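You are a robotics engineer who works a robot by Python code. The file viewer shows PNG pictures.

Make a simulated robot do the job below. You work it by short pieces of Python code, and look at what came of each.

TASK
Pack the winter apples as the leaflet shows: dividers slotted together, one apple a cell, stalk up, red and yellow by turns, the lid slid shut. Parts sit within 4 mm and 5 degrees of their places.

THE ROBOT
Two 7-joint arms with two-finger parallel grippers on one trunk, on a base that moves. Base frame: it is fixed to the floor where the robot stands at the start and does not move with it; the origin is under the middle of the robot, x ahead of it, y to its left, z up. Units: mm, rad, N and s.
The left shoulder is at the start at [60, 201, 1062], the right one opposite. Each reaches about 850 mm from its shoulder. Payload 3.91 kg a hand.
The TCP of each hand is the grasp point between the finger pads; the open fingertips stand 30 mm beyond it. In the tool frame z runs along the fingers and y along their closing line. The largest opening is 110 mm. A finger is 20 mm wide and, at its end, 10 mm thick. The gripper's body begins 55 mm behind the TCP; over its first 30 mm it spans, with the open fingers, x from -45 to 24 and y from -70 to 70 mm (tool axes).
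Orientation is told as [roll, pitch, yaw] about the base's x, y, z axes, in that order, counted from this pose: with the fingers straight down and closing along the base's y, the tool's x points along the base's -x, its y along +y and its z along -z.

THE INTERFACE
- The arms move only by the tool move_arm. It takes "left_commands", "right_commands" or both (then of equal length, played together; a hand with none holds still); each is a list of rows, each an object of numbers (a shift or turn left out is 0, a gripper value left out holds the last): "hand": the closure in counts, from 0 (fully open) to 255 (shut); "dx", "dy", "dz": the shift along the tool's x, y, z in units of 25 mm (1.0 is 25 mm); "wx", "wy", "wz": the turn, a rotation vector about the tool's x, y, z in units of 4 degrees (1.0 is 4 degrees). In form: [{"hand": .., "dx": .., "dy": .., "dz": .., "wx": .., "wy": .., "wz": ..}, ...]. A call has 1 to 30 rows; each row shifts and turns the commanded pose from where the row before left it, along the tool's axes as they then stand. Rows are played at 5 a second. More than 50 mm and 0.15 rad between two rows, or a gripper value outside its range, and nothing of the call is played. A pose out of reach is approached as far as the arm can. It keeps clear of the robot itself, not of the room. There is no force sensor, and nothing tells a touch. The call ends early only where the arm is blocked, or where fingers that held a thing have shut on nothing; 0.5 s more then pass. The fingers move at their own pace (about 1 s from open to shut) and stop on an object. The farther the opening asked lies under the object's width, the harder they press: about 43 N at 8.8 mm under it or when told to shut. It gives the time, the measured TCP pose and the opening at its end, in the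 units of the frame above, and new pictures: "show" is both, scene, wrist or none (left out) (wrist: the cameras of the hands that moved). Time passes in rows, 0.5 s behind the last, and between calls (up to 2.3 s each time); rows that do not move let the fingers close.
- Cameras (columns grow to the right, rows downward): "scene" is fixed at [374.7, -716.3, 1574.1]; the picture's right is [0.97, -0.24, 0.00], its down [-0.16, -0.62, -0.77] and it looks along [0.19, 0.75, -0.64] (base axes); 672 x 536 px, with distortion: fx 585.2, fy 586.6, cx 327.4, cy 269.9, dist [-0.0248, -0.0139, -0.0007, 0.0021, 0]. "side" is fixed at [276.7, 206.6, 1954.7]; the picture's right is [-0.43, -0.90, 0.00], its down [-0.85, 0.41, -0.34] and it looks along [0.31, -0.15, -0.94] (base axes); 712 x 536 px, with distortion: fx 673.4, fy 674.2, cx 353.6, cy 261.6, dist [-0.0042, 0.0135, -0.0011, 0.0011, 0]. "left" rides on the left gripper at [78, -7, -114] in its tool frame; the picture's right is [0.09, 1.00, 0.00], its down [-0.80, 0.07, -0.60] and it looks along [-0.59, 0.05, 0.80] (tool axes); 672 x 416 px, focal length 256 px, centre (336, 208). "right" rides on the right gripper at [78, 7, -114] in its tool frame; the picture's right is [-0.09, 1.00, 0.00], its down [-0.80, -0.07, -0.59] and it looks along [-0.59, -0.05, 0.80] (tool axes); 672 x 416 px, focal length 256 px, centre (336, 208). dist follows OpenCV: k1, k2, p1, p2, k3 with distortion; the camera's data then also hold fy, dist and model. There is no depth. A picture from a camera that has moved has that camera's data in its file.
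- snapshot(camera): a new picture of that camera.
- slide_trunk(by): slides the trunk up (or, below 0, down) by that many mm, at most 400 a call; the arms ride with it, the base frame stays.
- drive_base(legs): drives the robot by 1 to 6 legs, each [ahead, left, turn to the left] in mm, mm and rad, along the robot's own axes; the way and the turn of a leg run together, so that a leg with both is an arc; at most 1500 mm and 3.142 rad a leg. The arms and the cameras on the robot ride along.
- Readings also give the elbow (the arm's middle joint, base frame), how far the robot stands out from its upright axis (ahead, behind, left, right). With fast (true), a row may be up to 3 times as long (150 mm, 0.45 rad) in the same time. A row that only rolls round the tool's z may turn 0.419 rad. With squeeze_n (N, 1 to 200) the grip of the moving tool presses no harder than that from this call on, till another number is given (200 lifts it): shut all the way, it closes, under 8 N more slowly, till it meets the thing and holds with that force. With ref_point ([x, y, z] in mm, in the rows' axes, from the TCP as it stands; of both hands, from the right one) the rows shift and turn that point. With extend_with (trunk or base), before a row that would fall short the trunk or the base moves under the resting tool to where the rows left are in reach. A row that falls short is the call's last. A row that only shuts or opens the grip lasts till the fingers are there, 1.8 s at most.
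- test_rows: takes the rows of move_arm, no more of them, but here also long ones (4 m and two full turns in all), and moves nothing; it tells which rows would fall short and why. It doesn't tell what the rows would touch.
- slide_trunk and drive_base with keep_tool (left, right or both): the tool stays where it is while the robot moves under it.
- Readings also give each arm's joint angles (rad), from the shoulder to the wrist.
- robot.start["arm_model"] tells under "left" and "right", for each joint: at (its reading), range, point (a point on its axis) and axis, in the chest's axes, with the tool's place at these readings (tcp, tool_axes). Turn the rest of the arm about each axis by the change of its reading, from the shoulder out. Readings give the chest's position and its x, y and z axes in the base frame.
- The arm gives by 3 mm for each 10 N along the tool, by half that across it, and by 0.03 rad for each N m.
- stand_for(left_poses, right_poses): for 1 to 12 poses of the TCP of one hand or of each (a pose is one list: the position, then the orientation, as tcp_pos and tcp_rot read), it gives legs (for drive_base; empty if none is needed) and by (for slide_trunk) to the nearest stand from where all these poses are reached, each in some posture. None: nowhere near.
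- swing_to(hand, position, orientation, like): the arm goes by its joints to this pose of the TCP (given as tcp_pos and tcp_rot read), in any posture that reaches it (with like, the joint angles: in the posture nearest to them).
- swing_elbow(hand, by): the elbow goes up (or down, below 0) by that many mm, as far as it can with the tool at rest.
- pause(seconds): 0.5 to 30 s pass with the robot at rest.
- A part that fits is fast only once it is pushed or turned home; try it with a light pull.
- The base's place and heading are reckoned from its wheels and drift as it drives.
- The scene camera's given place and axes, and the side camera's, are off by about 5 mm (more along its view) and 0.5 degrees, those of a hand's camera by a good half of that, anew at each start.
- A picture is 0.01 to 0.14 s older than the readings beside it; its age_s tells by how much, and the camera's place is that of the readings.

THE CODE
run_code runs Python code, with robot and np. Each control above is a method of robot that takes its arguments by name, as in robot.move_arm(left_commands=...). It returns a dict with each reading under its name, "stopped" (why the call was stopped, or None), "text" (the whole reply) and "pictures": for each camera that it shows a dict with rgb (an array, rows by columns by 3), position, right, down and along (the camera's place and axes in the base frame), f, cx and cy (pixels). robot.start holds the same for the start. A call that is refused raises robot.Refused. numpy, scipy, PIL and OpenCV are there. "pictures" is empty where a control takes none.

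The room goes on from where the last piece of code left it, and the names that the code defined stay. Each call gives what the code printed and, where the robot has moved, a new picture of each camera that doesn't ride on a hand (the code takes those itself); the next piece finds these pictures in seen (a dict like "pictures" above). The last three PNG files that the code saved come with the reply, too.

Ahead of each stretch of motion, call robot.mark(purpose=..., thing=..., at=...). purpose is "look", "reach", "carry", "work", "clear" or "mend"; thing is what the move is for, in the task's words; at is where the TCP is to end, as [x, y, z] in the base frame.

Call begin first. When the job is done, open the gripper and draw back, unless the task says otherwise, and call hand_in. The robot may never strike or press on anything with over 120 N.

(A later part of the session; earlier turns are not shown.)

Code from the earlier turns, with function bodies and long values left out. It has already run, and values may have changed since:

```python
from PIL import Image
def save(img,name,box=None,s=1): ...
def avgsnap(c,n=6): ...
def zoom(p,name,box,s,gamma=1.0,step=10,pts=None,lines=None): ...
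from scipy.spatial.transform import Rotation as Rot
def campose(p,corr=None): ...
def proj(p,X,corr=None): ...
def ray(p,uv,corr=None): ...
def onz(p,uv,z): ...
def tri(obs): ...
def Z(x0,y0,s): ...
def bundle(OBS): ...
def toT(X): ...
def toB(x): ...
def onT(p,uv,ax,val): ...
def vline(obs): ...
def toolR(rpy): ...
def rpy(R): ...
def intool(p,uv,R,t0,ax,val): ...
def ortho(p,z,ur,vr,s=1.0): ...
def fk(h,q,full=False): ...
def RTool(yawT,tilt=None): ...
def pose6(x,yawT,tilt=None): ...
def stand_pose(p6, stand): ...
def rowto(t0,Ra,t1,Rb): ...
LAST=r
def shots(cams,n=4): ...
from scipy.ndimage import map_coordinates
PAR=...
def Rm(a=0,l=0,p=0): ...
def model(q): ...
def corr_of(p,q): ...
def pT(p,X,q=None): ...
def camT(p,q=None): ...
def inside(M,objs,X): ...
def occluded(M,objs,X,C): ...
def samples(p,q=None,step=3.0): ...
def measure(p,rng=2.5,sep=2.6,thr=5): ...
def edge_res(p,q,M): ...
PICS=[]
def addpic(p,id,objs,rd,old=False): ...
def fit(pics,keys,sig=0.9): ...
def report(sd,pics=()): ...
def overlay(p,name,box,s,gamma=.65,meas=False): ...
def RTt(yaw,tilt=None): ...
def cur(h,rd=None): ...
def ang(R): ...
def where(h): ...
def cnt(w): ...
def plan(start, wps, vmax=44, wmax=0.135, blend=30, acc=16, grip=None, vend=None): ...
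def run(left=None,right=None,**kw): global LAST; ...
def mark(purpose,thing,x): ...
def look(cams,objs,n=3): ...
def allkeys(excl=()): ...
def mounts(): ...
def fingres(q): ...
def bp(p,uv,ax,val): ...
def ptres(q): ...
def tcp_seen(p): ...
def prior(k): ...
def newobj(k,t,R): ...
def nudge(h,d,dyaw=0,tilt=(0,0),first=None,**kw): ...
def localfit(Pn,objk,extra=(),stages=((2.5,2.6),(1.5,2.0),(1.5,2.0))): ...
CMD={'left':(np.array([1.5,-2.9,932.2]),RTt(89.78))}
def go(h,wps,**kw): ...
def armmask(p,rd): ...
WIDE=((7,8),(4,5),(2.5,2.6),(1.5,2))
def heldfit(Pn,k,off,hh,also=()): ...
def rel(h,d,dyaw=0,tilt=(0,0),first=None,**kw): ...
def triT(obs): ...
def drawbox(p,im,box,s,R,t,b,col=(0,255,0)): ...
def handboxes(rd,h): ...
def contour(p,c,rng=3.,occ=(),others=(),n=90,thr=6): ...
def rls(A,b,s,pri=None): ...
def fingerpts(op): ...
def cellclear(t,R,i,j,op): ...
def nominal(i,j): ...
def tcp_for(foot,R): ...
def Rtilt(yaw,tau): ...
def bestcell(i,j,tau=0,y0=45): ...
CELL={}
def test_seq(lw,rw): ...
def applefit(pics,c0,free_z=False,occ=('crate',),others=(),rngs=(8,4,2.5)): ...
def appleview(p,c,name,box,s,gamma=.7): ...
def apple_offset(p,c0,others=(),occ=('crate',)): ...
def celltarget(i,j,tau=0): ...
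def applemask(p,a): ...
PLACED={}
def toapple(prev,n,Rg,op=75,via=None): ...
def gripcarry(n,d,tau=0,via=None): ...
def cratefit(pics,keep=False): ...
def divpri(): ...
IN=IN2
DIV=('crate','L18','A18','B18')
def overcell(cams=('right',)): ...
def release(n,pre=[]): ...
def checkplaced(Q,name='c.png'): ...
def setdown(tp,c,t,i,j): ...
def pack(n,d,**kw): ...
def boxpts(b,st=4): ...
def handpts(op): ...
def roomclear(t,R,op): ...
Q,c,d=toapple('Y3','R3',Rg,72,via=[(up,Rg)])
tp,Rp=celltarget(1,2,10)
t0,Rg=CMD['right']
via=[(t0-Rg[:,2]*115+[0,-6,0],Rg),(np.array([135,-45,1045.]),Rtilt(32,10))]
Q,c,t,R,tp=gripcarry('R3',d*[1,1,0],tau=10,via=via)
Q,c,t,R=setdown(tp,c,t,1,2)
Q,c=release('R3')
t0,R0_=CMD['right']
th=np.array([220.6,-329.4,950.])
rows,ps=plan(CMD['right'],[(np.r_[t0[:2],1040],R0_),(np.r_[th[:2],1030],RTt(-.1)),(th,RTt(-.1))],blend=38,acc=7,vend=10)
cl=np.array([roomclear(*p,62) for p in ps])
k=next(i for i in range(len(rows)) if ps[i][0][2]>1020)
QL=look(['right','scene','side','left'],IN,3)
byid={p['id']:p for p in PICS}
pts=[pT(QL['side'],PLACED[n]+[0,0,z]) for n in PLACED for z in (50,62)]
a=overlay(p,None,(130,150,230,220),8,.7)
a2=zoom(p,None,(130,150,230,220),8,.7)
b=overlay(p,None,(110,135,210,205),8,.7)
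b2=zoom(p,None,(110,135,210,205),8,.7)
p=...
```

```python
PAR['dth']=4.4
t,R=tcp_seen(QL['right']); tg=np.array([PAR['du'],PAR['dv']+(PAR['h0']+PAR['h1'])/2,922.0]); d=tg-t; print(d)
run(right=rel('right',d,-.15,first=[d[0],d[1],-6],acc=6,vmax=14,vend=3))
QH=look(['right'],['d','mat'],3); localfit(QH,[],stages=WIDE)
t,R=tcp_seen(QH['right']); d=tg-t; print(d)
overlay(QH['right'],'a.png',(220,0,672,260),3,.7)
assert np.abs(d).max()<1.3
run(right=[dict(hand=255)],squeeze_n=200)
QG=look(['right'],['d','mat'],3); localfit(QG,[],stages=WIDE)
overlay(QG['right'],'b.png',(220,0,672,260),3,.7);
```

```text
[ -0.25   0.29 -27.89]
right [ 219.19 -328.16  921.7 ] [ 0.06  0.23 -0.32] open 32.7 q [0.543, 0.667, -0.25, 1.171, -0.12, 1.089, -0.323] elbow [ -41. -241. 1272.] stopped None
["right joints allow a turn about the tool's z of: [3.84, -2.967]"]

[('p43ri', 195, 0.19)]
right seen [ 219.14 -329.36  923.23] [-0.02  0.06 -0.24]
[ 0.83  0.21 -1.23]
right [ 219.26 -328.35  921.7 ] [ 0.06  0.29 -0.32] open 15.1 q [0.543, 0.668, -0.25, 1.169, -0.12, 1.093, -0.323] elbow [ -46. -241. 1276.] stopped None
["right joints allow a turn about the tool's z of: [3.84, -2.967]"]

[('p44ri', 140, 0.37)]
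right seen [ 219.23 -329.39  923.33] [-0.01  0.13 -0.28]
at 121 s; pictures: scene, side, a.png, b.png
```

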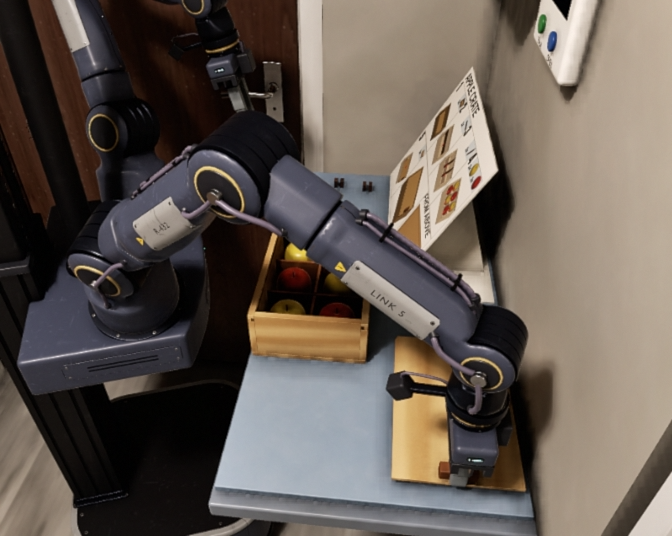

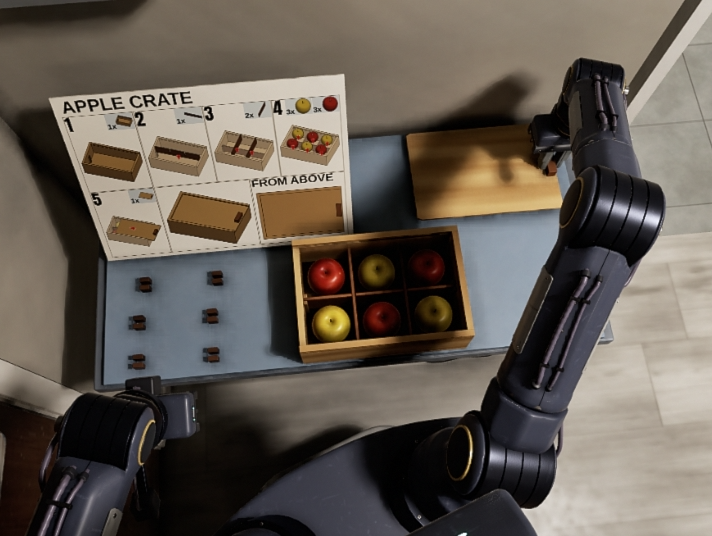

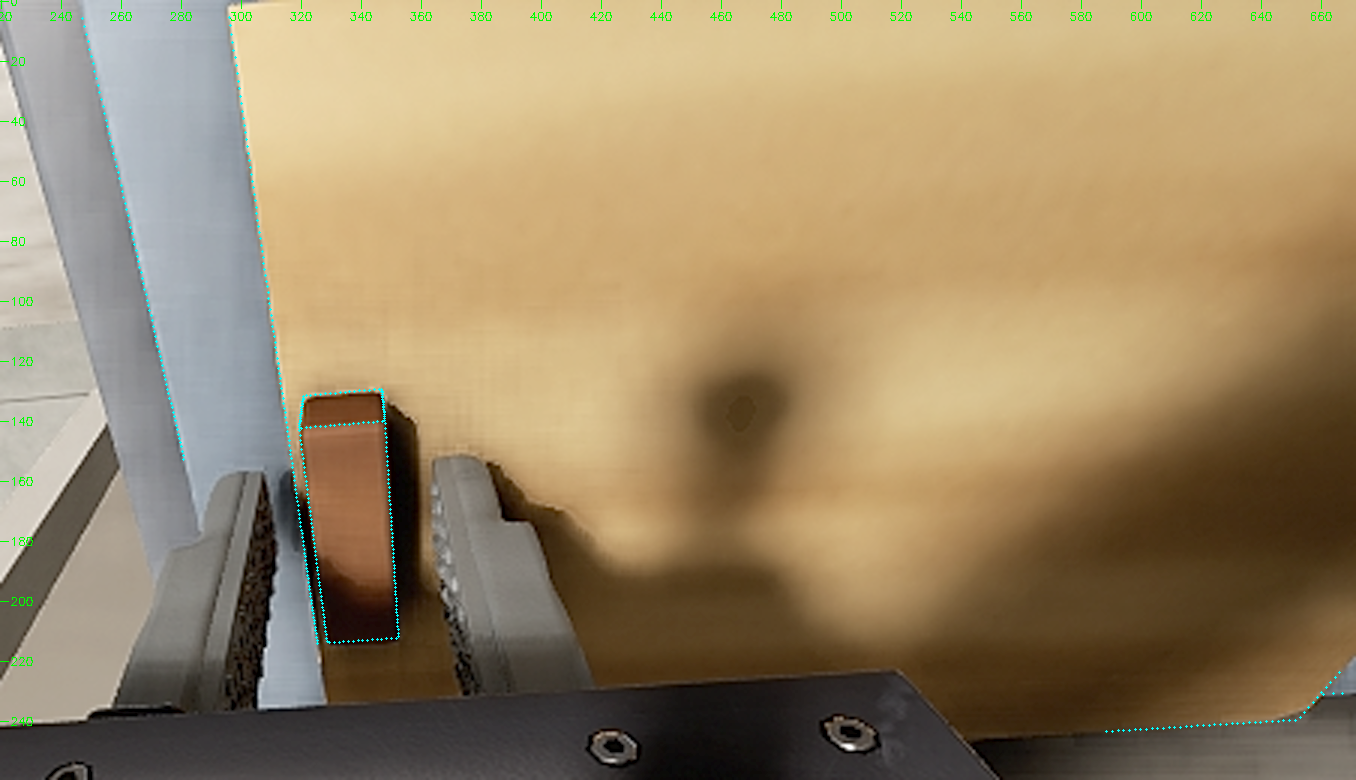

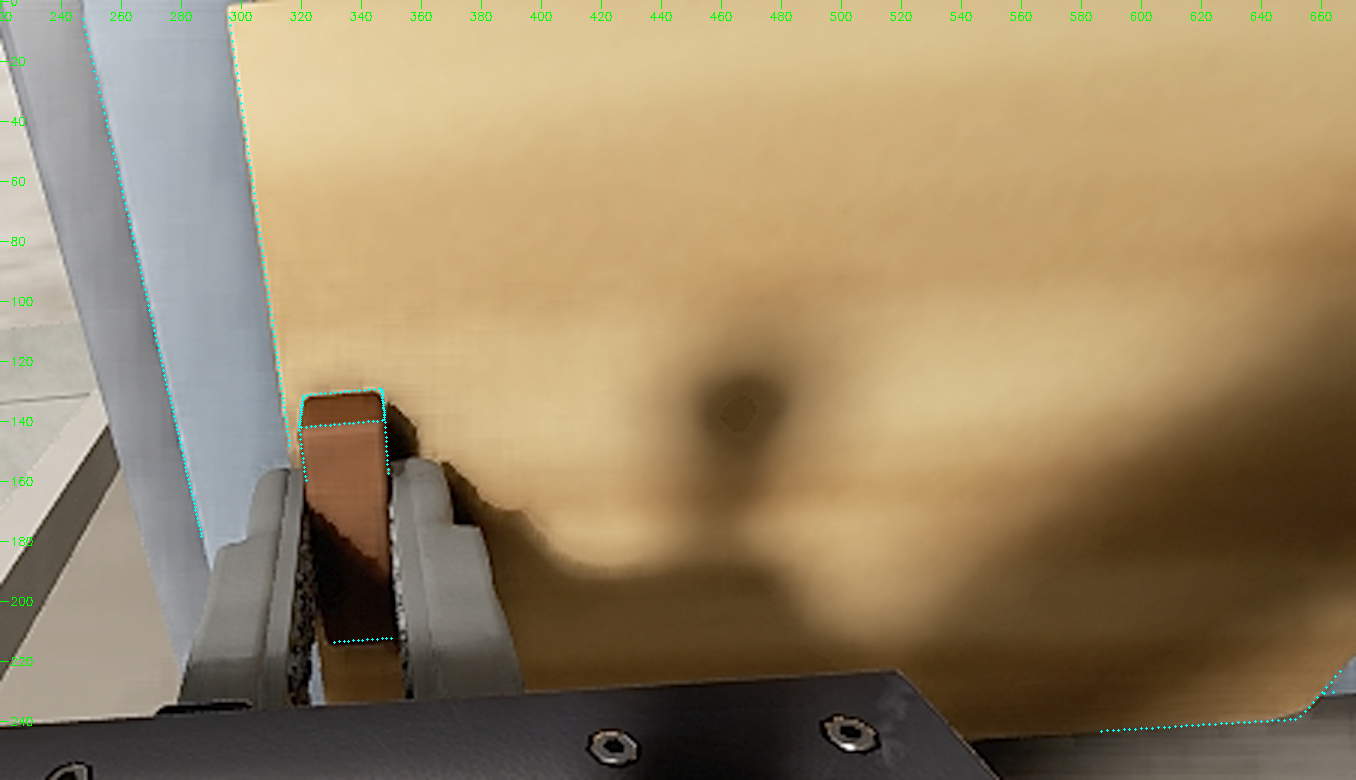

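```python
t,R=tcp_seen(QG['right']); Rl,tl,_=model(PAR)['d']; LIDT=(R.T@(tl-t),R.T@Rl)
t0,Rg=CMD['right']; print(t0,ang(Rg))
mark('carry','lid',[0.4,383,986])
run(right=go('right',[(t0+[0,0,15],Rg),(t0+[-8,0,70],Rg)],acc=8,vmax=30,blend=10))
def newlid(k,t,R):
    l,p_,a=Rot.from_matrix(R).as_euler('yxz',degrees=True); a=a+360 if a<-90 else a
    PAR.update({k+'u':t[0],k+'v':t[1],k+'z':t[2],k+'a':a,k+'r':l,k+'p':p_})
t,R=cur('right'); newlid('d1',t+R@LIDT[0],R@LIDT[1])
Q=look(['right','scene','side'],['crate','d1','mat'],3)
for p in Q.values(): p['mask']=armmask(p,p['rd'])
localfit(Q,['d1'],stages=WIDE)
overlay(Q['right'],'a.png',(220,0,672,260),3,.7); overlay(Q['scene'],'b.png',(370,280,560,500),5,.7); overlay(Q['side'],'c.png',(390,90,600,240),6,.7);
```

```text
[ 220.35 -329.11  922.11] [-0.    0.   -0.25]
right [ 211.59 -328.94  992.7 ] [-0.11  0.34 -0.2 ] open 15.1 q [0.499, 0.559, -0.257, 1.133, -0.141, 1.239, -0.316] elbow [ -68. -234. 1300.] stopped None
["right joints allow a turn about the tool's z of: [3.84, -2.967]"]
d1u=212.90±0.19  d1v=-341.28±0.18  d1z=959.83±0.33  d1a=-0.13±0.09  d1r=-0.26±0.26  d1p=-0.44±0.21
[('p45ri', 133, 0.19), ('p45sc', 508, 0.11), ('p45si', 583, 0.1)]
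right seen [ 212.27 -329.39  992.12] [-0.26  0.1  -0.34]
at 122 s; pictures: scene, side, a.png, b.png, c.png
```

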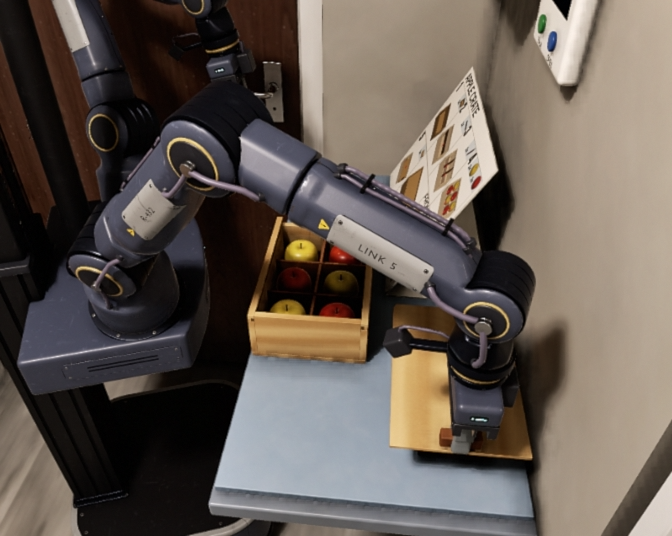

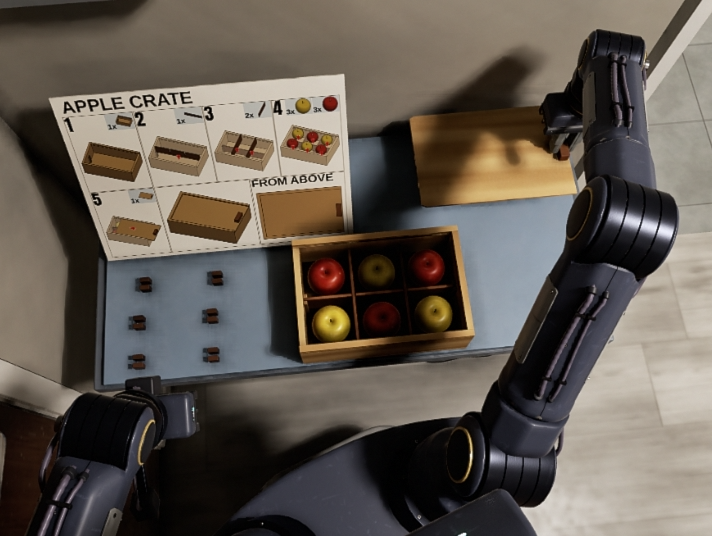

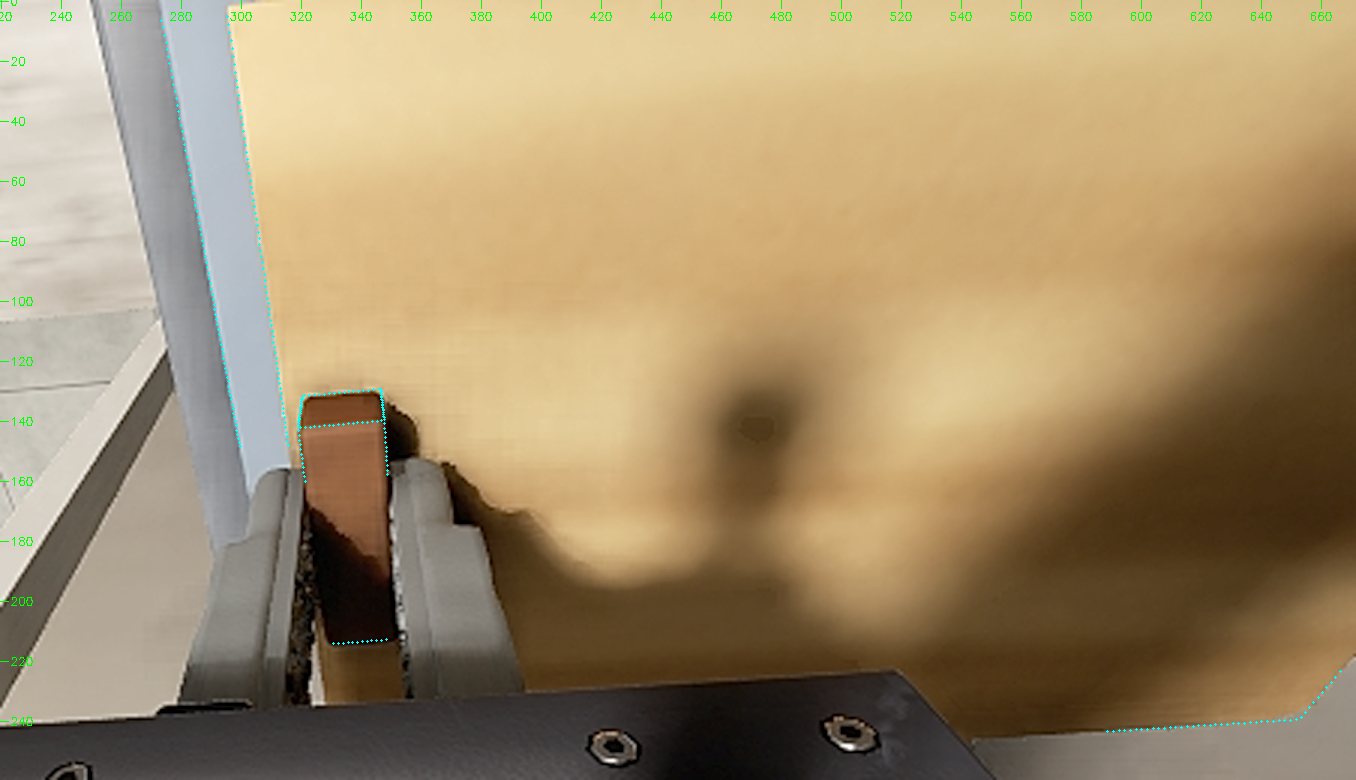

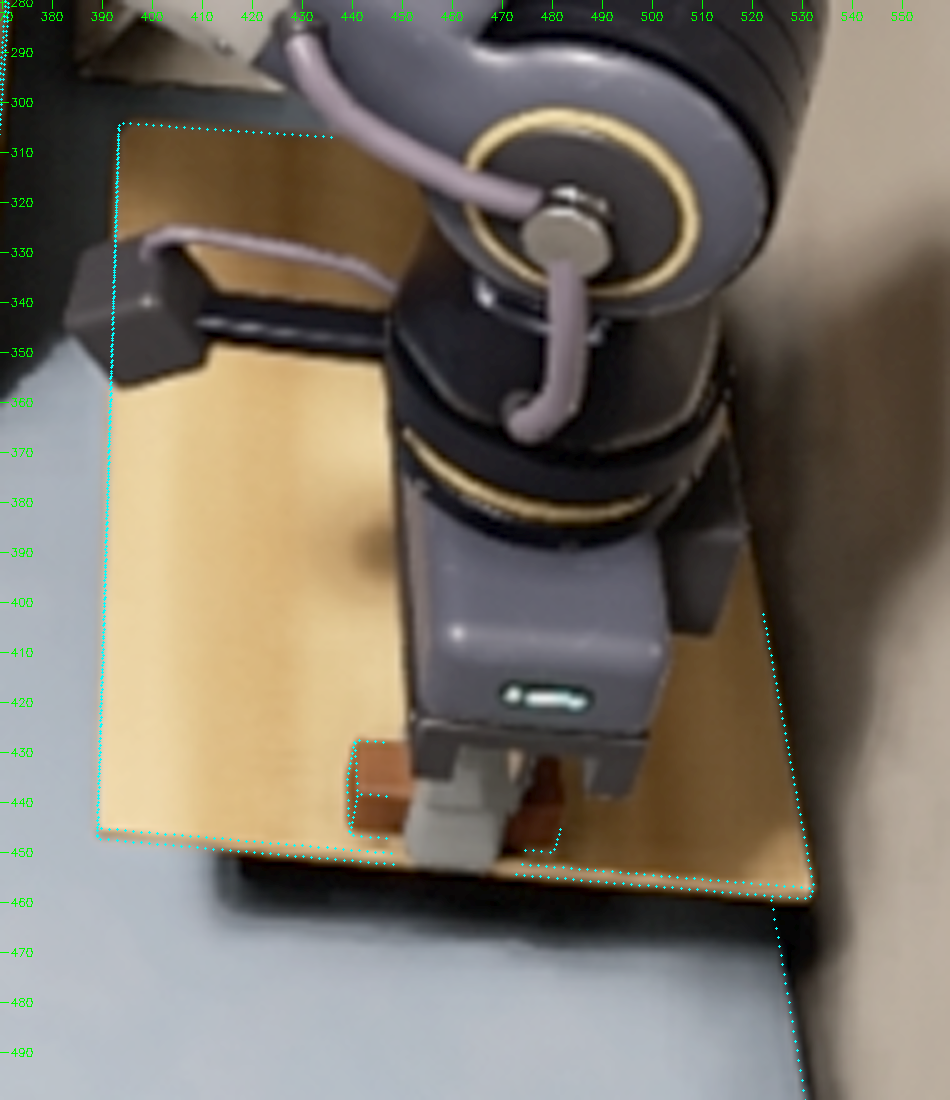

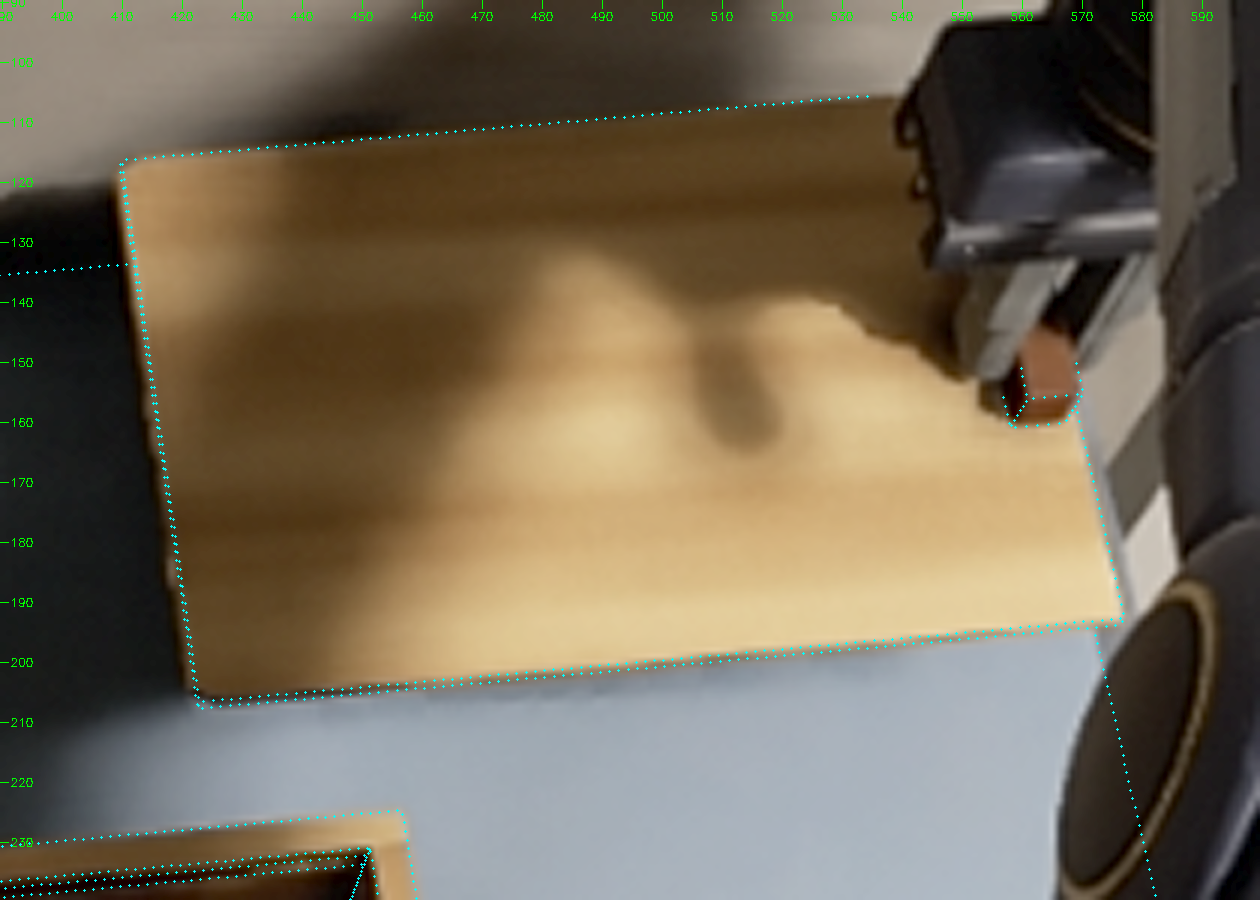

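```python
PAR['dl']=255.3
Rl=Rm(180,0,.35); tl=np.array([PAR['cu'],PAR['cv']+PAR['L']+8+PAR['dl'],952.3])
Re=Rl@LIDT[1].T; te=tl-Re@LIDT[0]; print(te,ang(Re))
t0,Rg=CMD['right']
wps=[([190,-315,1035],RTt(5)),([150,-200,1040],RTt(35)),([108,20,1040],RTt(85)),([75,220,1040],RTt(135)),([te[0]+4,te[1]+6,1030],RTt(178)),(te,Re)]
rows,ps=plan(CMD['right'],[(np.array(a,float),b) for a,b in wps],blend=30,acc=8,vmax=38,wmax=.125,vend=7)
LPts=boxpts([-85,85,0,256,-5,0],8)
for t,R in ps:
    X=LPts@(R@LIDT[1]).T+t+R@LIDT[0]
    over=(np.abs(X[:,0])<96)&(np.abs(X[:,1]+3.4)<137)
    leaf=np.where(X[:,1]>15,118+(X[:,2]-872)*.573-X[:,0],999).min()
    print(t.round(),'u',X[:,0].min().round(),X[:,0].max().round(),'over crate',(X[over,2].min()-960).round() if over.any() else None,'leaflet',leaf.round(),roomclear(t,R,15))
print(len(rows),robot.test_rows(right_commands=rows[:30])['text'])
```

```text
[  1.18 381.66 985.45] [ -0.34  -0.13 179.79]
[ 212. -329.  992.] u 128.0 298.0 over crate None leaflet 999.0 (np.float64(56.1), np.float64(298.9))
[ 210. -328.  996.] u 124.0 296.0 over crate None leaflet 999.0 (np.float64(58.2), np.float64(297.5))
[ 205. -324. 1007.] u 113.0 291.0 over crate None leaflet 999.0 (np.float64(63.6), np.float64(293.4))
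[ 196. -317. 1022.] u 95.0 283.0 over crate 23.0 leaflet 999.0 (np.float64(71.9), np.float64(285.8))
[ 187. -303. 1034.] u 68.0 273.0 over crate 35.0 leaflet 999.0 (np.float64(81.5), np.float64(271.8))
[ 177. -278. 1037.] u 32.0 263.0 over crate 38.0 leaflet 999.0 (np.float64(91.4), np.float64(248.3))
[ 168. -251. 1038.] u -2.0 251.0 over crate 40.0 leaflet 999.0 (np.float64(100.4), np.float64(225.3))
[ 158. -224. 1039.] u -34.0 239.0 over crate 41.0 leaflet 70.0 (np.float64(110.0), np.float64(205.5))
[ 150. -195. 1040.] u -62.0 226.0 over crate 42.0 leaflet 94.0 (np.float64(117.3), np.float64(187.9))
[ 143. -165. 1040.] u -85.0 214.0 over crate 42.0 leaflet 105.0 (np.float64(120.3), np.float64(164.2))
[ 137. -134. 1040.] u -104.0 201.0 over crate 42.0 leaflet 102.0 (np.float64(123.5), np.float64(142.1))
[ 132. -103. 1040.] u -120.0 188.0 over crate 42.0 leaflet 92.0 (np.float64(127.6), np.float64(122.6))
[ 126.  -72. 1040.] u -131.0 173.0 over crate 42.0 leaflet 55.0 (np.float64(132.6), np.float64(100.2))
[ 120.  -41. 1040.] u -139.0 158.0 over crate 42.0 leaflet 34.0 (np.float64(138.6), np.float64(79.9))
[ 114.  -10. 1040.] u -143.0 142.0 over crate 42.0 leaflet 50.0 (np.float64(145.5), np.float64(59.6))
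[ 108.   20. 1040.] u -142.0 127.0 over crate 42.0 leaflet 66.0 (np.float64(153.0), np.float64(55.7))
[ 103.   49. 1040.] u -145.0 118.0 over crate 42.0 leaflet 76.0 (np.float64(158.9), np.float64(60.3))
[  99.   77. 1040.] u -157.0 124.0 over crate 42.0 leaflet 73.0 (np.float64(161.3), np.float64(63.5))
[  94.  105. 1040.] u -165.0 129.0 over crate 42.0 leaflet 63.0 (np.float64(164.6), np.float64(67.1))
[  89.  133. 1040.] u -169.0 134.0 over crate 42.0 leaflet 59.0 (np.float64(168.9), np.float64(71.0))
[  85.  161. 1040.] u -169.0 137.0 over crate 42.0 leaflet 55.0 (np.float64(171.1), np.float64(75.2))
[  80.  190. 1040.] u -166.0 141.0 over crate 42.0 leaflet 52.0 (np.float64(165.2), np.float64(79.8))
[  74.  218. 1040.] u -160.0 141.0 over crate 41.0 leaflet 51.0 (np.float64(161.7), np.float64(85.6))
[  64.  245. 1038.] u -154.0 138.0 over crate 40.0 leaflet 54.0 (np.float64(163.2), np.float64(94.6))
[  53.  273. 1037.] u -147.0 131.0 over crate 39.0 leaflet 60.0 (np.float64(167.9), np.float64(102.1))
[  42.  300. 1035.] u -137.0 123.0 over crate 37.0 leaflet 67.0 (np.float64(174.1), np.float64(106.7))
[  30.  328. 1034.] u -124.0 114.0 over crate 35.0 leaflet 75.0 (np.float64(181.9), np.float64(112.6))
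[  19.  355. 1032.] u -109.0 104.0 over crate 34.0 leaflet 84.0 (np.float64(191.2), np.float64(119.9))
[  10.  376. 1027.] u -96.0 95.0 over crate 29.0 leaflet 91.0 (np.float64(199.8), np.float64(125.1))
[   5.  383. 1015.] u -89.0 89.0 over crate None leaflet 89.0 (np.float64(204.9), np.float64(123.3))
[   3.  384. 1000.] u -86.0 87.0 over crate None leaflet 83.0 (np.float64(207.5), np.float64(118.4))
[  2. 382. 990.] u -85.0 86.0 over crate None leaflet 78.0 (np.float64(208.6), np.float64(114.0))
[  1. 382. 985.] u -85.0 85.0 over crate None leaflet 76.0 (np.float64(209.0), np.float64(112.3))
32 every row is in reach
at 122 s; pictures: scene, side
```

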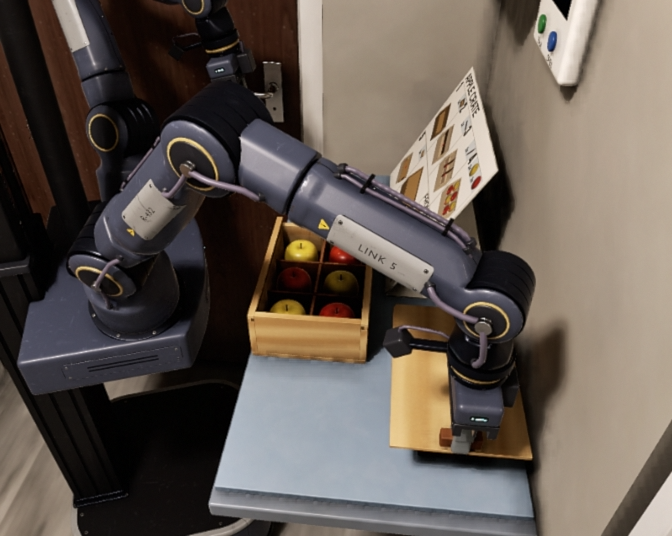

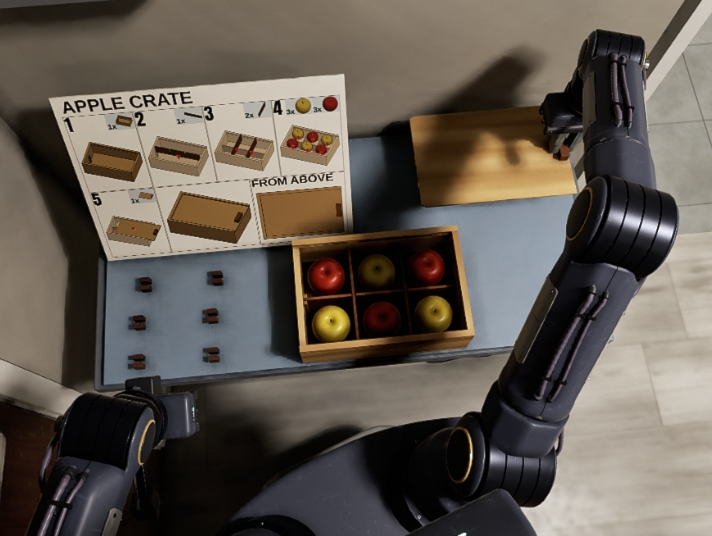

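```python
wps[4]=([te[0]+3,te[1]+10,1030],RTt(179))
rows=go('right',wps,blend=30,acc=8.5,vmax=42,wmax=.138,vend=7); print(len(rows))
mark('carry','lid',te)
run(right=rows)
def lidlook(k,init=None,cams=('right','scene','side','left')):
    t,R=cur('right'); newlid(k,t+R@LIDT[0],R@LIDT[1])
    Q=look(list(cams),['crate',k,'mat'],4)
    for p in Q.values(): p['mask']=armmask(p,p['rd'])+[applemask(p,a) for a in PLACED.values() if p['cam']=='right']
    localfit(Q,[k],stages=WIDE); lidstate(k)
    return Q
def lidstate(k):
    M=model(PAR); Rl,tl,_=M[k]; Rc,tc,_=M['crate']
    for nm,x,y in(('lead near',1,PAR['dl']),('lead far',-1,PAR['dl']),('tail near',1,0),('tail far',-1,0)):
        X=(Rl@[x*PAR['dw'],y,-PAR['dth']/2]+tl-tc)@Rc; print(nm,'side %.2f  to end %.2f  height %.2f'%(X[0]+x*PAR['dw'],X[1]-PAR['L'],X[2]-(PAR['zl']+PAR['zg'])/2))
Q=lidlook('d2')
overlay(Q['left'],'a.png',(150,110,480,260),4.8,.7); overlay(Q['scene'],'b.png',(255,110,400,250),8,.7); overlay(Q['right'],'c.png',(220,0,672,280),3,.7);
```

```text
30
right [ -0.7  385.76 986.6 ] [ -0.23   0.12 179.88] open 15.1 q [-0.569, 1.201, 0.456, 0.874, -0.67, 1.442, -1.782] elbow [ -70.   82. 1235.] stopped None
["right joints allow a turn about the tool's z of: [5.236, -1.222]"]
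d2u=-2.53±0.32  d2v=394.66±0.19  d2z=953.96±0.57  d2a=179.63±0.10  d2r=0.07±0.34  d2p=-0.08±0.17
[('p46ri', 143, 0.2), ('p46sc', 699, 0.12), ('p46si', 477, 0.11), ('p46le', 483, 0.2)]
left seen [-179.01  298.02 1103.55] [  0.19 -13.98  -0.12]
right seen [ -1.83 382.86 985.89] [ -0.22   0.14 179.67]
lead near side -4.54  to end 10.22  height 0.41
lead far side -4.54  to end 9.10  height 0.63
tail near side -2.85  to end 265.51  height 0.77
tail far side -2.85  to end 264.39  height 0.99
at 129 s; pictures: scene, side, a.png, b.png, c.png
```

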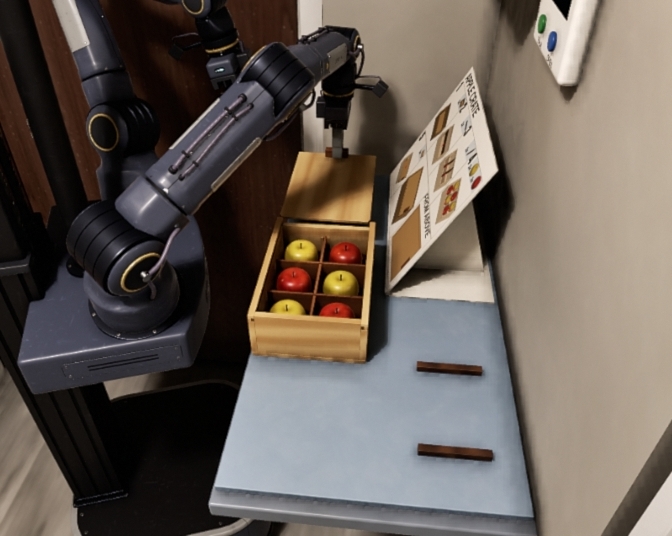

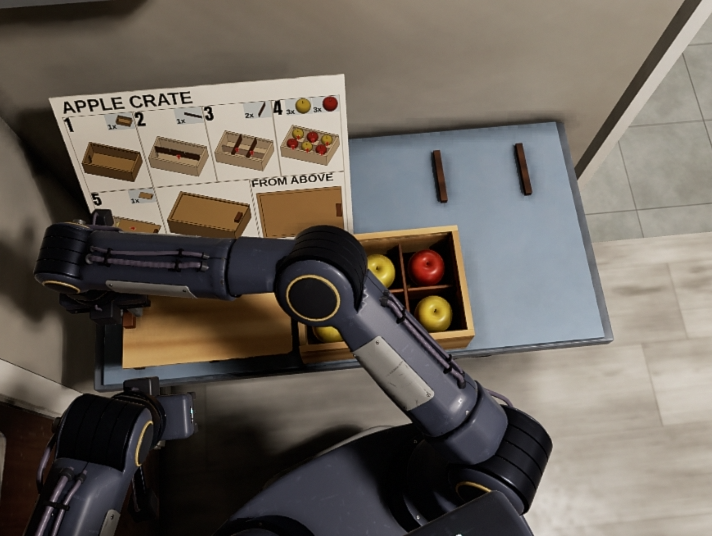

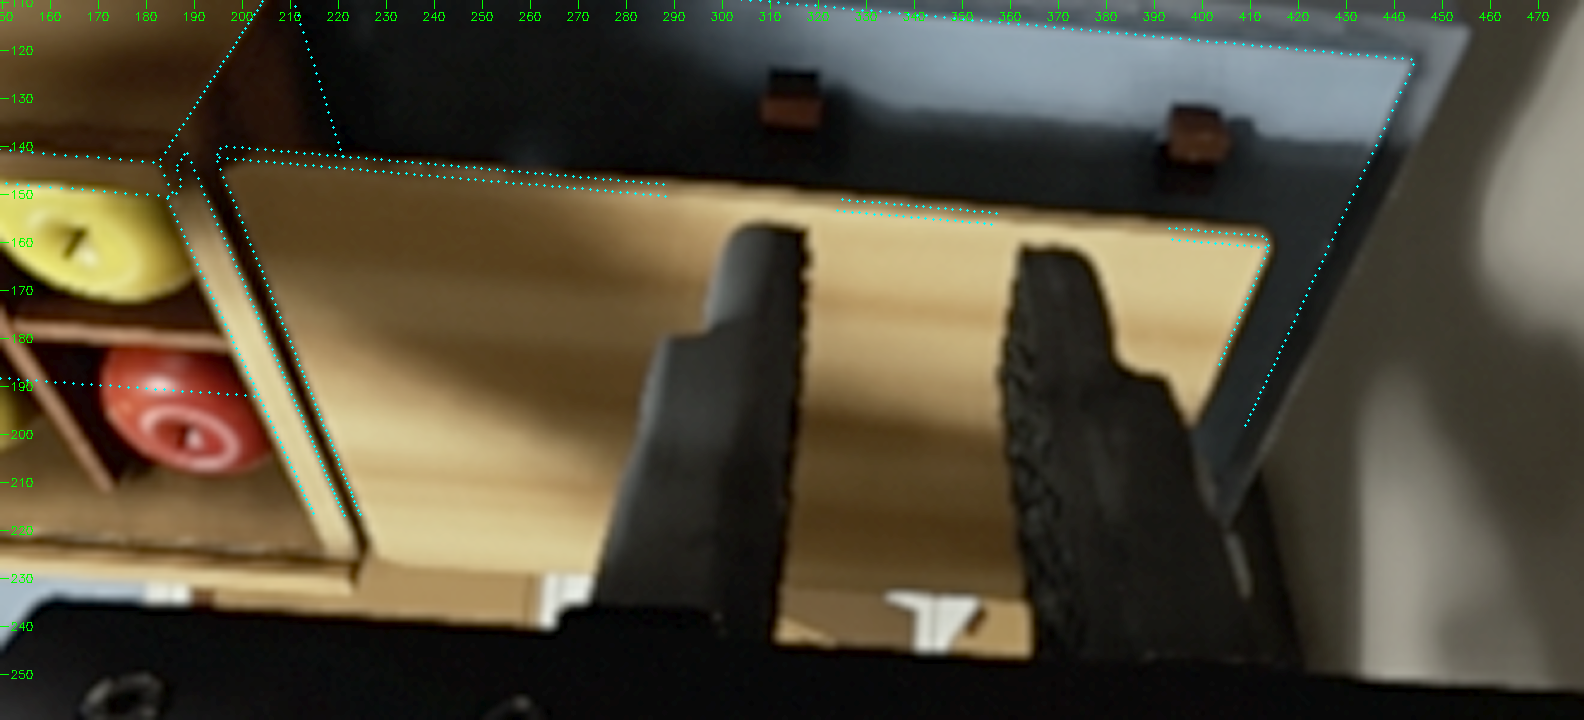

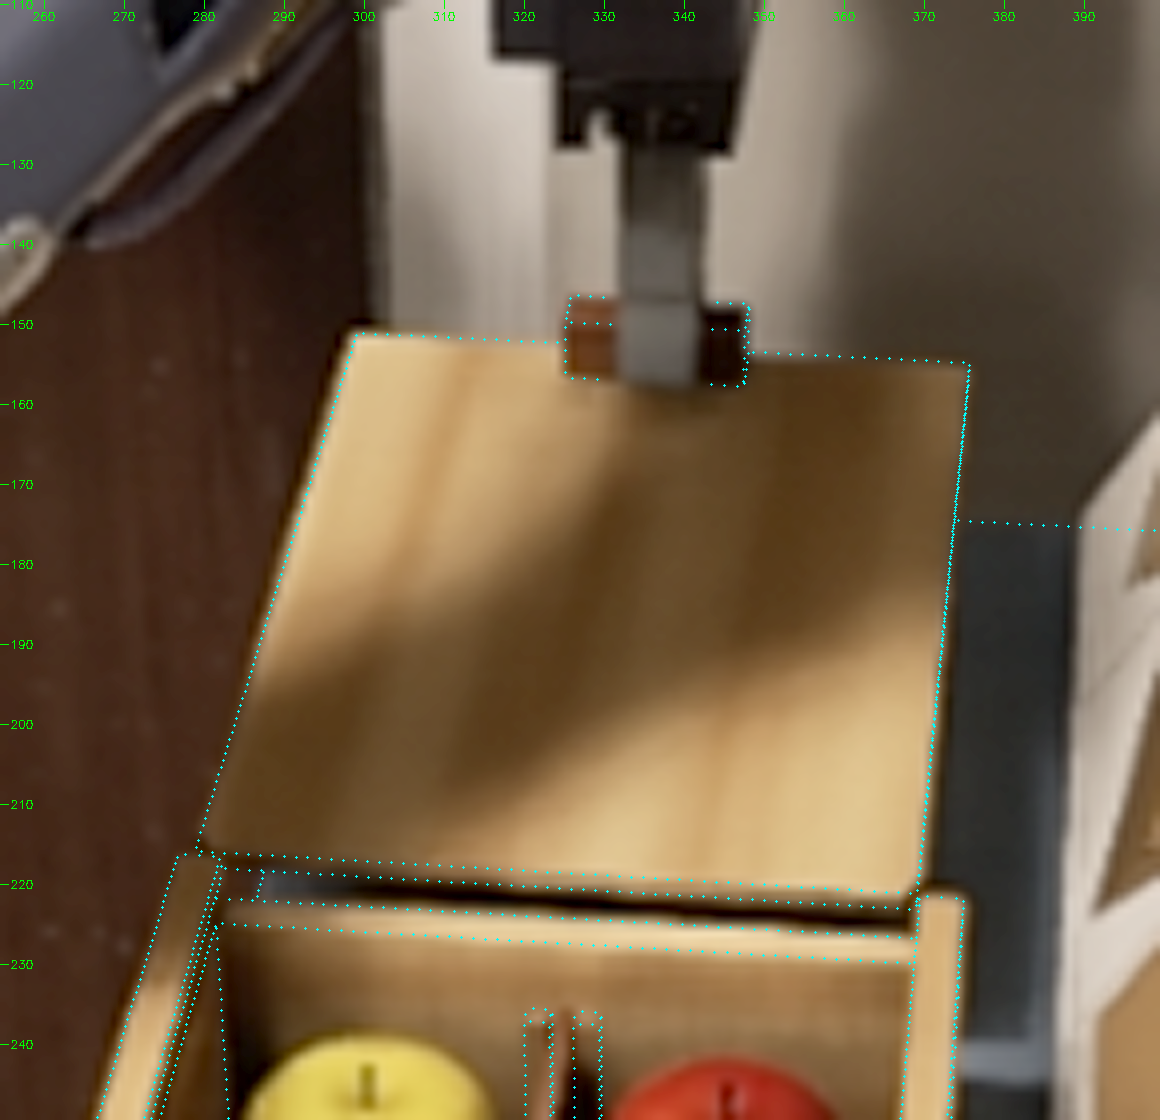

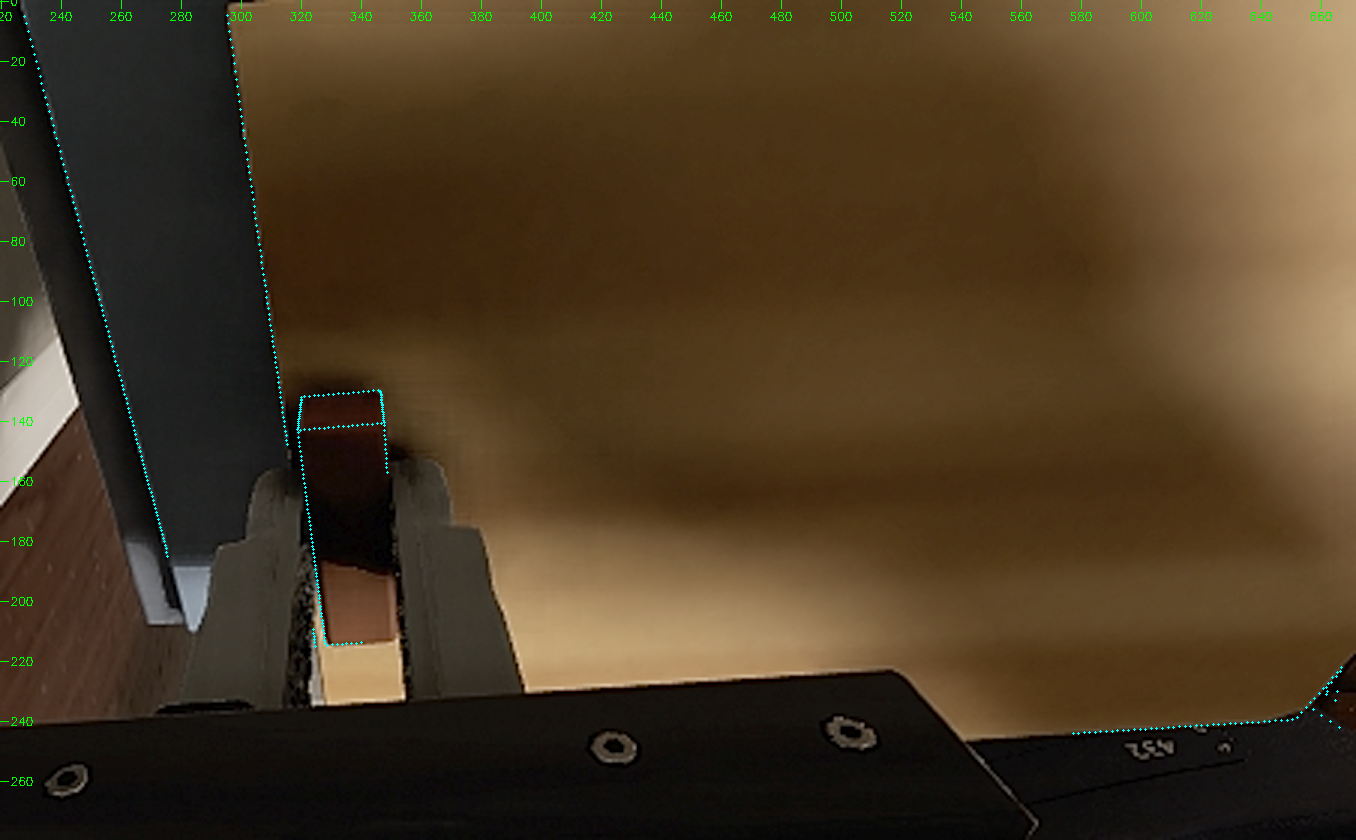

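```python
mark('work','lid',[1.2,118,985])
run(right=rel('right',[2.6,-7,-.7],.3,acc=2.5,vmax=4))
Q=lidlook('d3')
def entryviews(Q):
    a=overlay(Q['left'],None,(165,125,245,240),9,.6); b=zoom(Q['left'],None,(165,125,245,240),9,.6); Image.fromarray(np.hstack([a,b])).save('a.png')
    a=overlay(Q['scene'],None,(265,200,385,245),12,.6); b=zoom(Q['scene'],None,(265,200,385,245),12,.6); Image.fromarray(np.vstack([a,b])).save('b.png')
    a=overlay(Q['right'],None,(622,205,672,255),12,.5); b=zoom(Q['right'],None,(622,205,672,255),12,.5); c=overlay(Q['side'],None,(275,320,325,370),12,.5); d=zoom(Q['side'],None,(275,320,325,370),12,.5)
    Image.fromarray(np.vstack([np.hstack([a,b]),np.hstack([c,d])])).save('c.png')
entryviews(Q)
```

```text
right [  1.32 377.98 985.  ] [  -0.4     0.06 -179.78] open 15.1 q [-0.553, 1.189, 0.456, 0.901, -0.672, 1.433, -1.792] elbow [ -66.   77. 1237.] stopped None
["right joints allow a turn about the tool's z of: [5.236, -1.222]"]
d3u=0.16±0.35  d3v=387.95±0.21  d3z=953.39±0.60  d3a=180.32±0.12  d3r=-1.41±0.56  d3p=-0.47±0.17
[('p47ri', 141, 0.2), ('p47sc', 643, 0.1), ('p47si', 459, 0.11), ('p47le', 430, 0.27)]
left seen [-179.12  298.6  1103.51] [  0.18 -13.98  -0.11]
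right seen [  0.97 376.36 984.61] [  -0.42    0.25 -179.75]
lead near side 1.18  to end 2.49  height 0.32
lead far side 1.13  to end 3.43  height -3.85
tail near side -0.19  to end 257.77  height 2.40
tail far side -0.25  to end 258.72  height -1.77
at 131 s; pictures: scene, side, a.png, b.png, c.png
```

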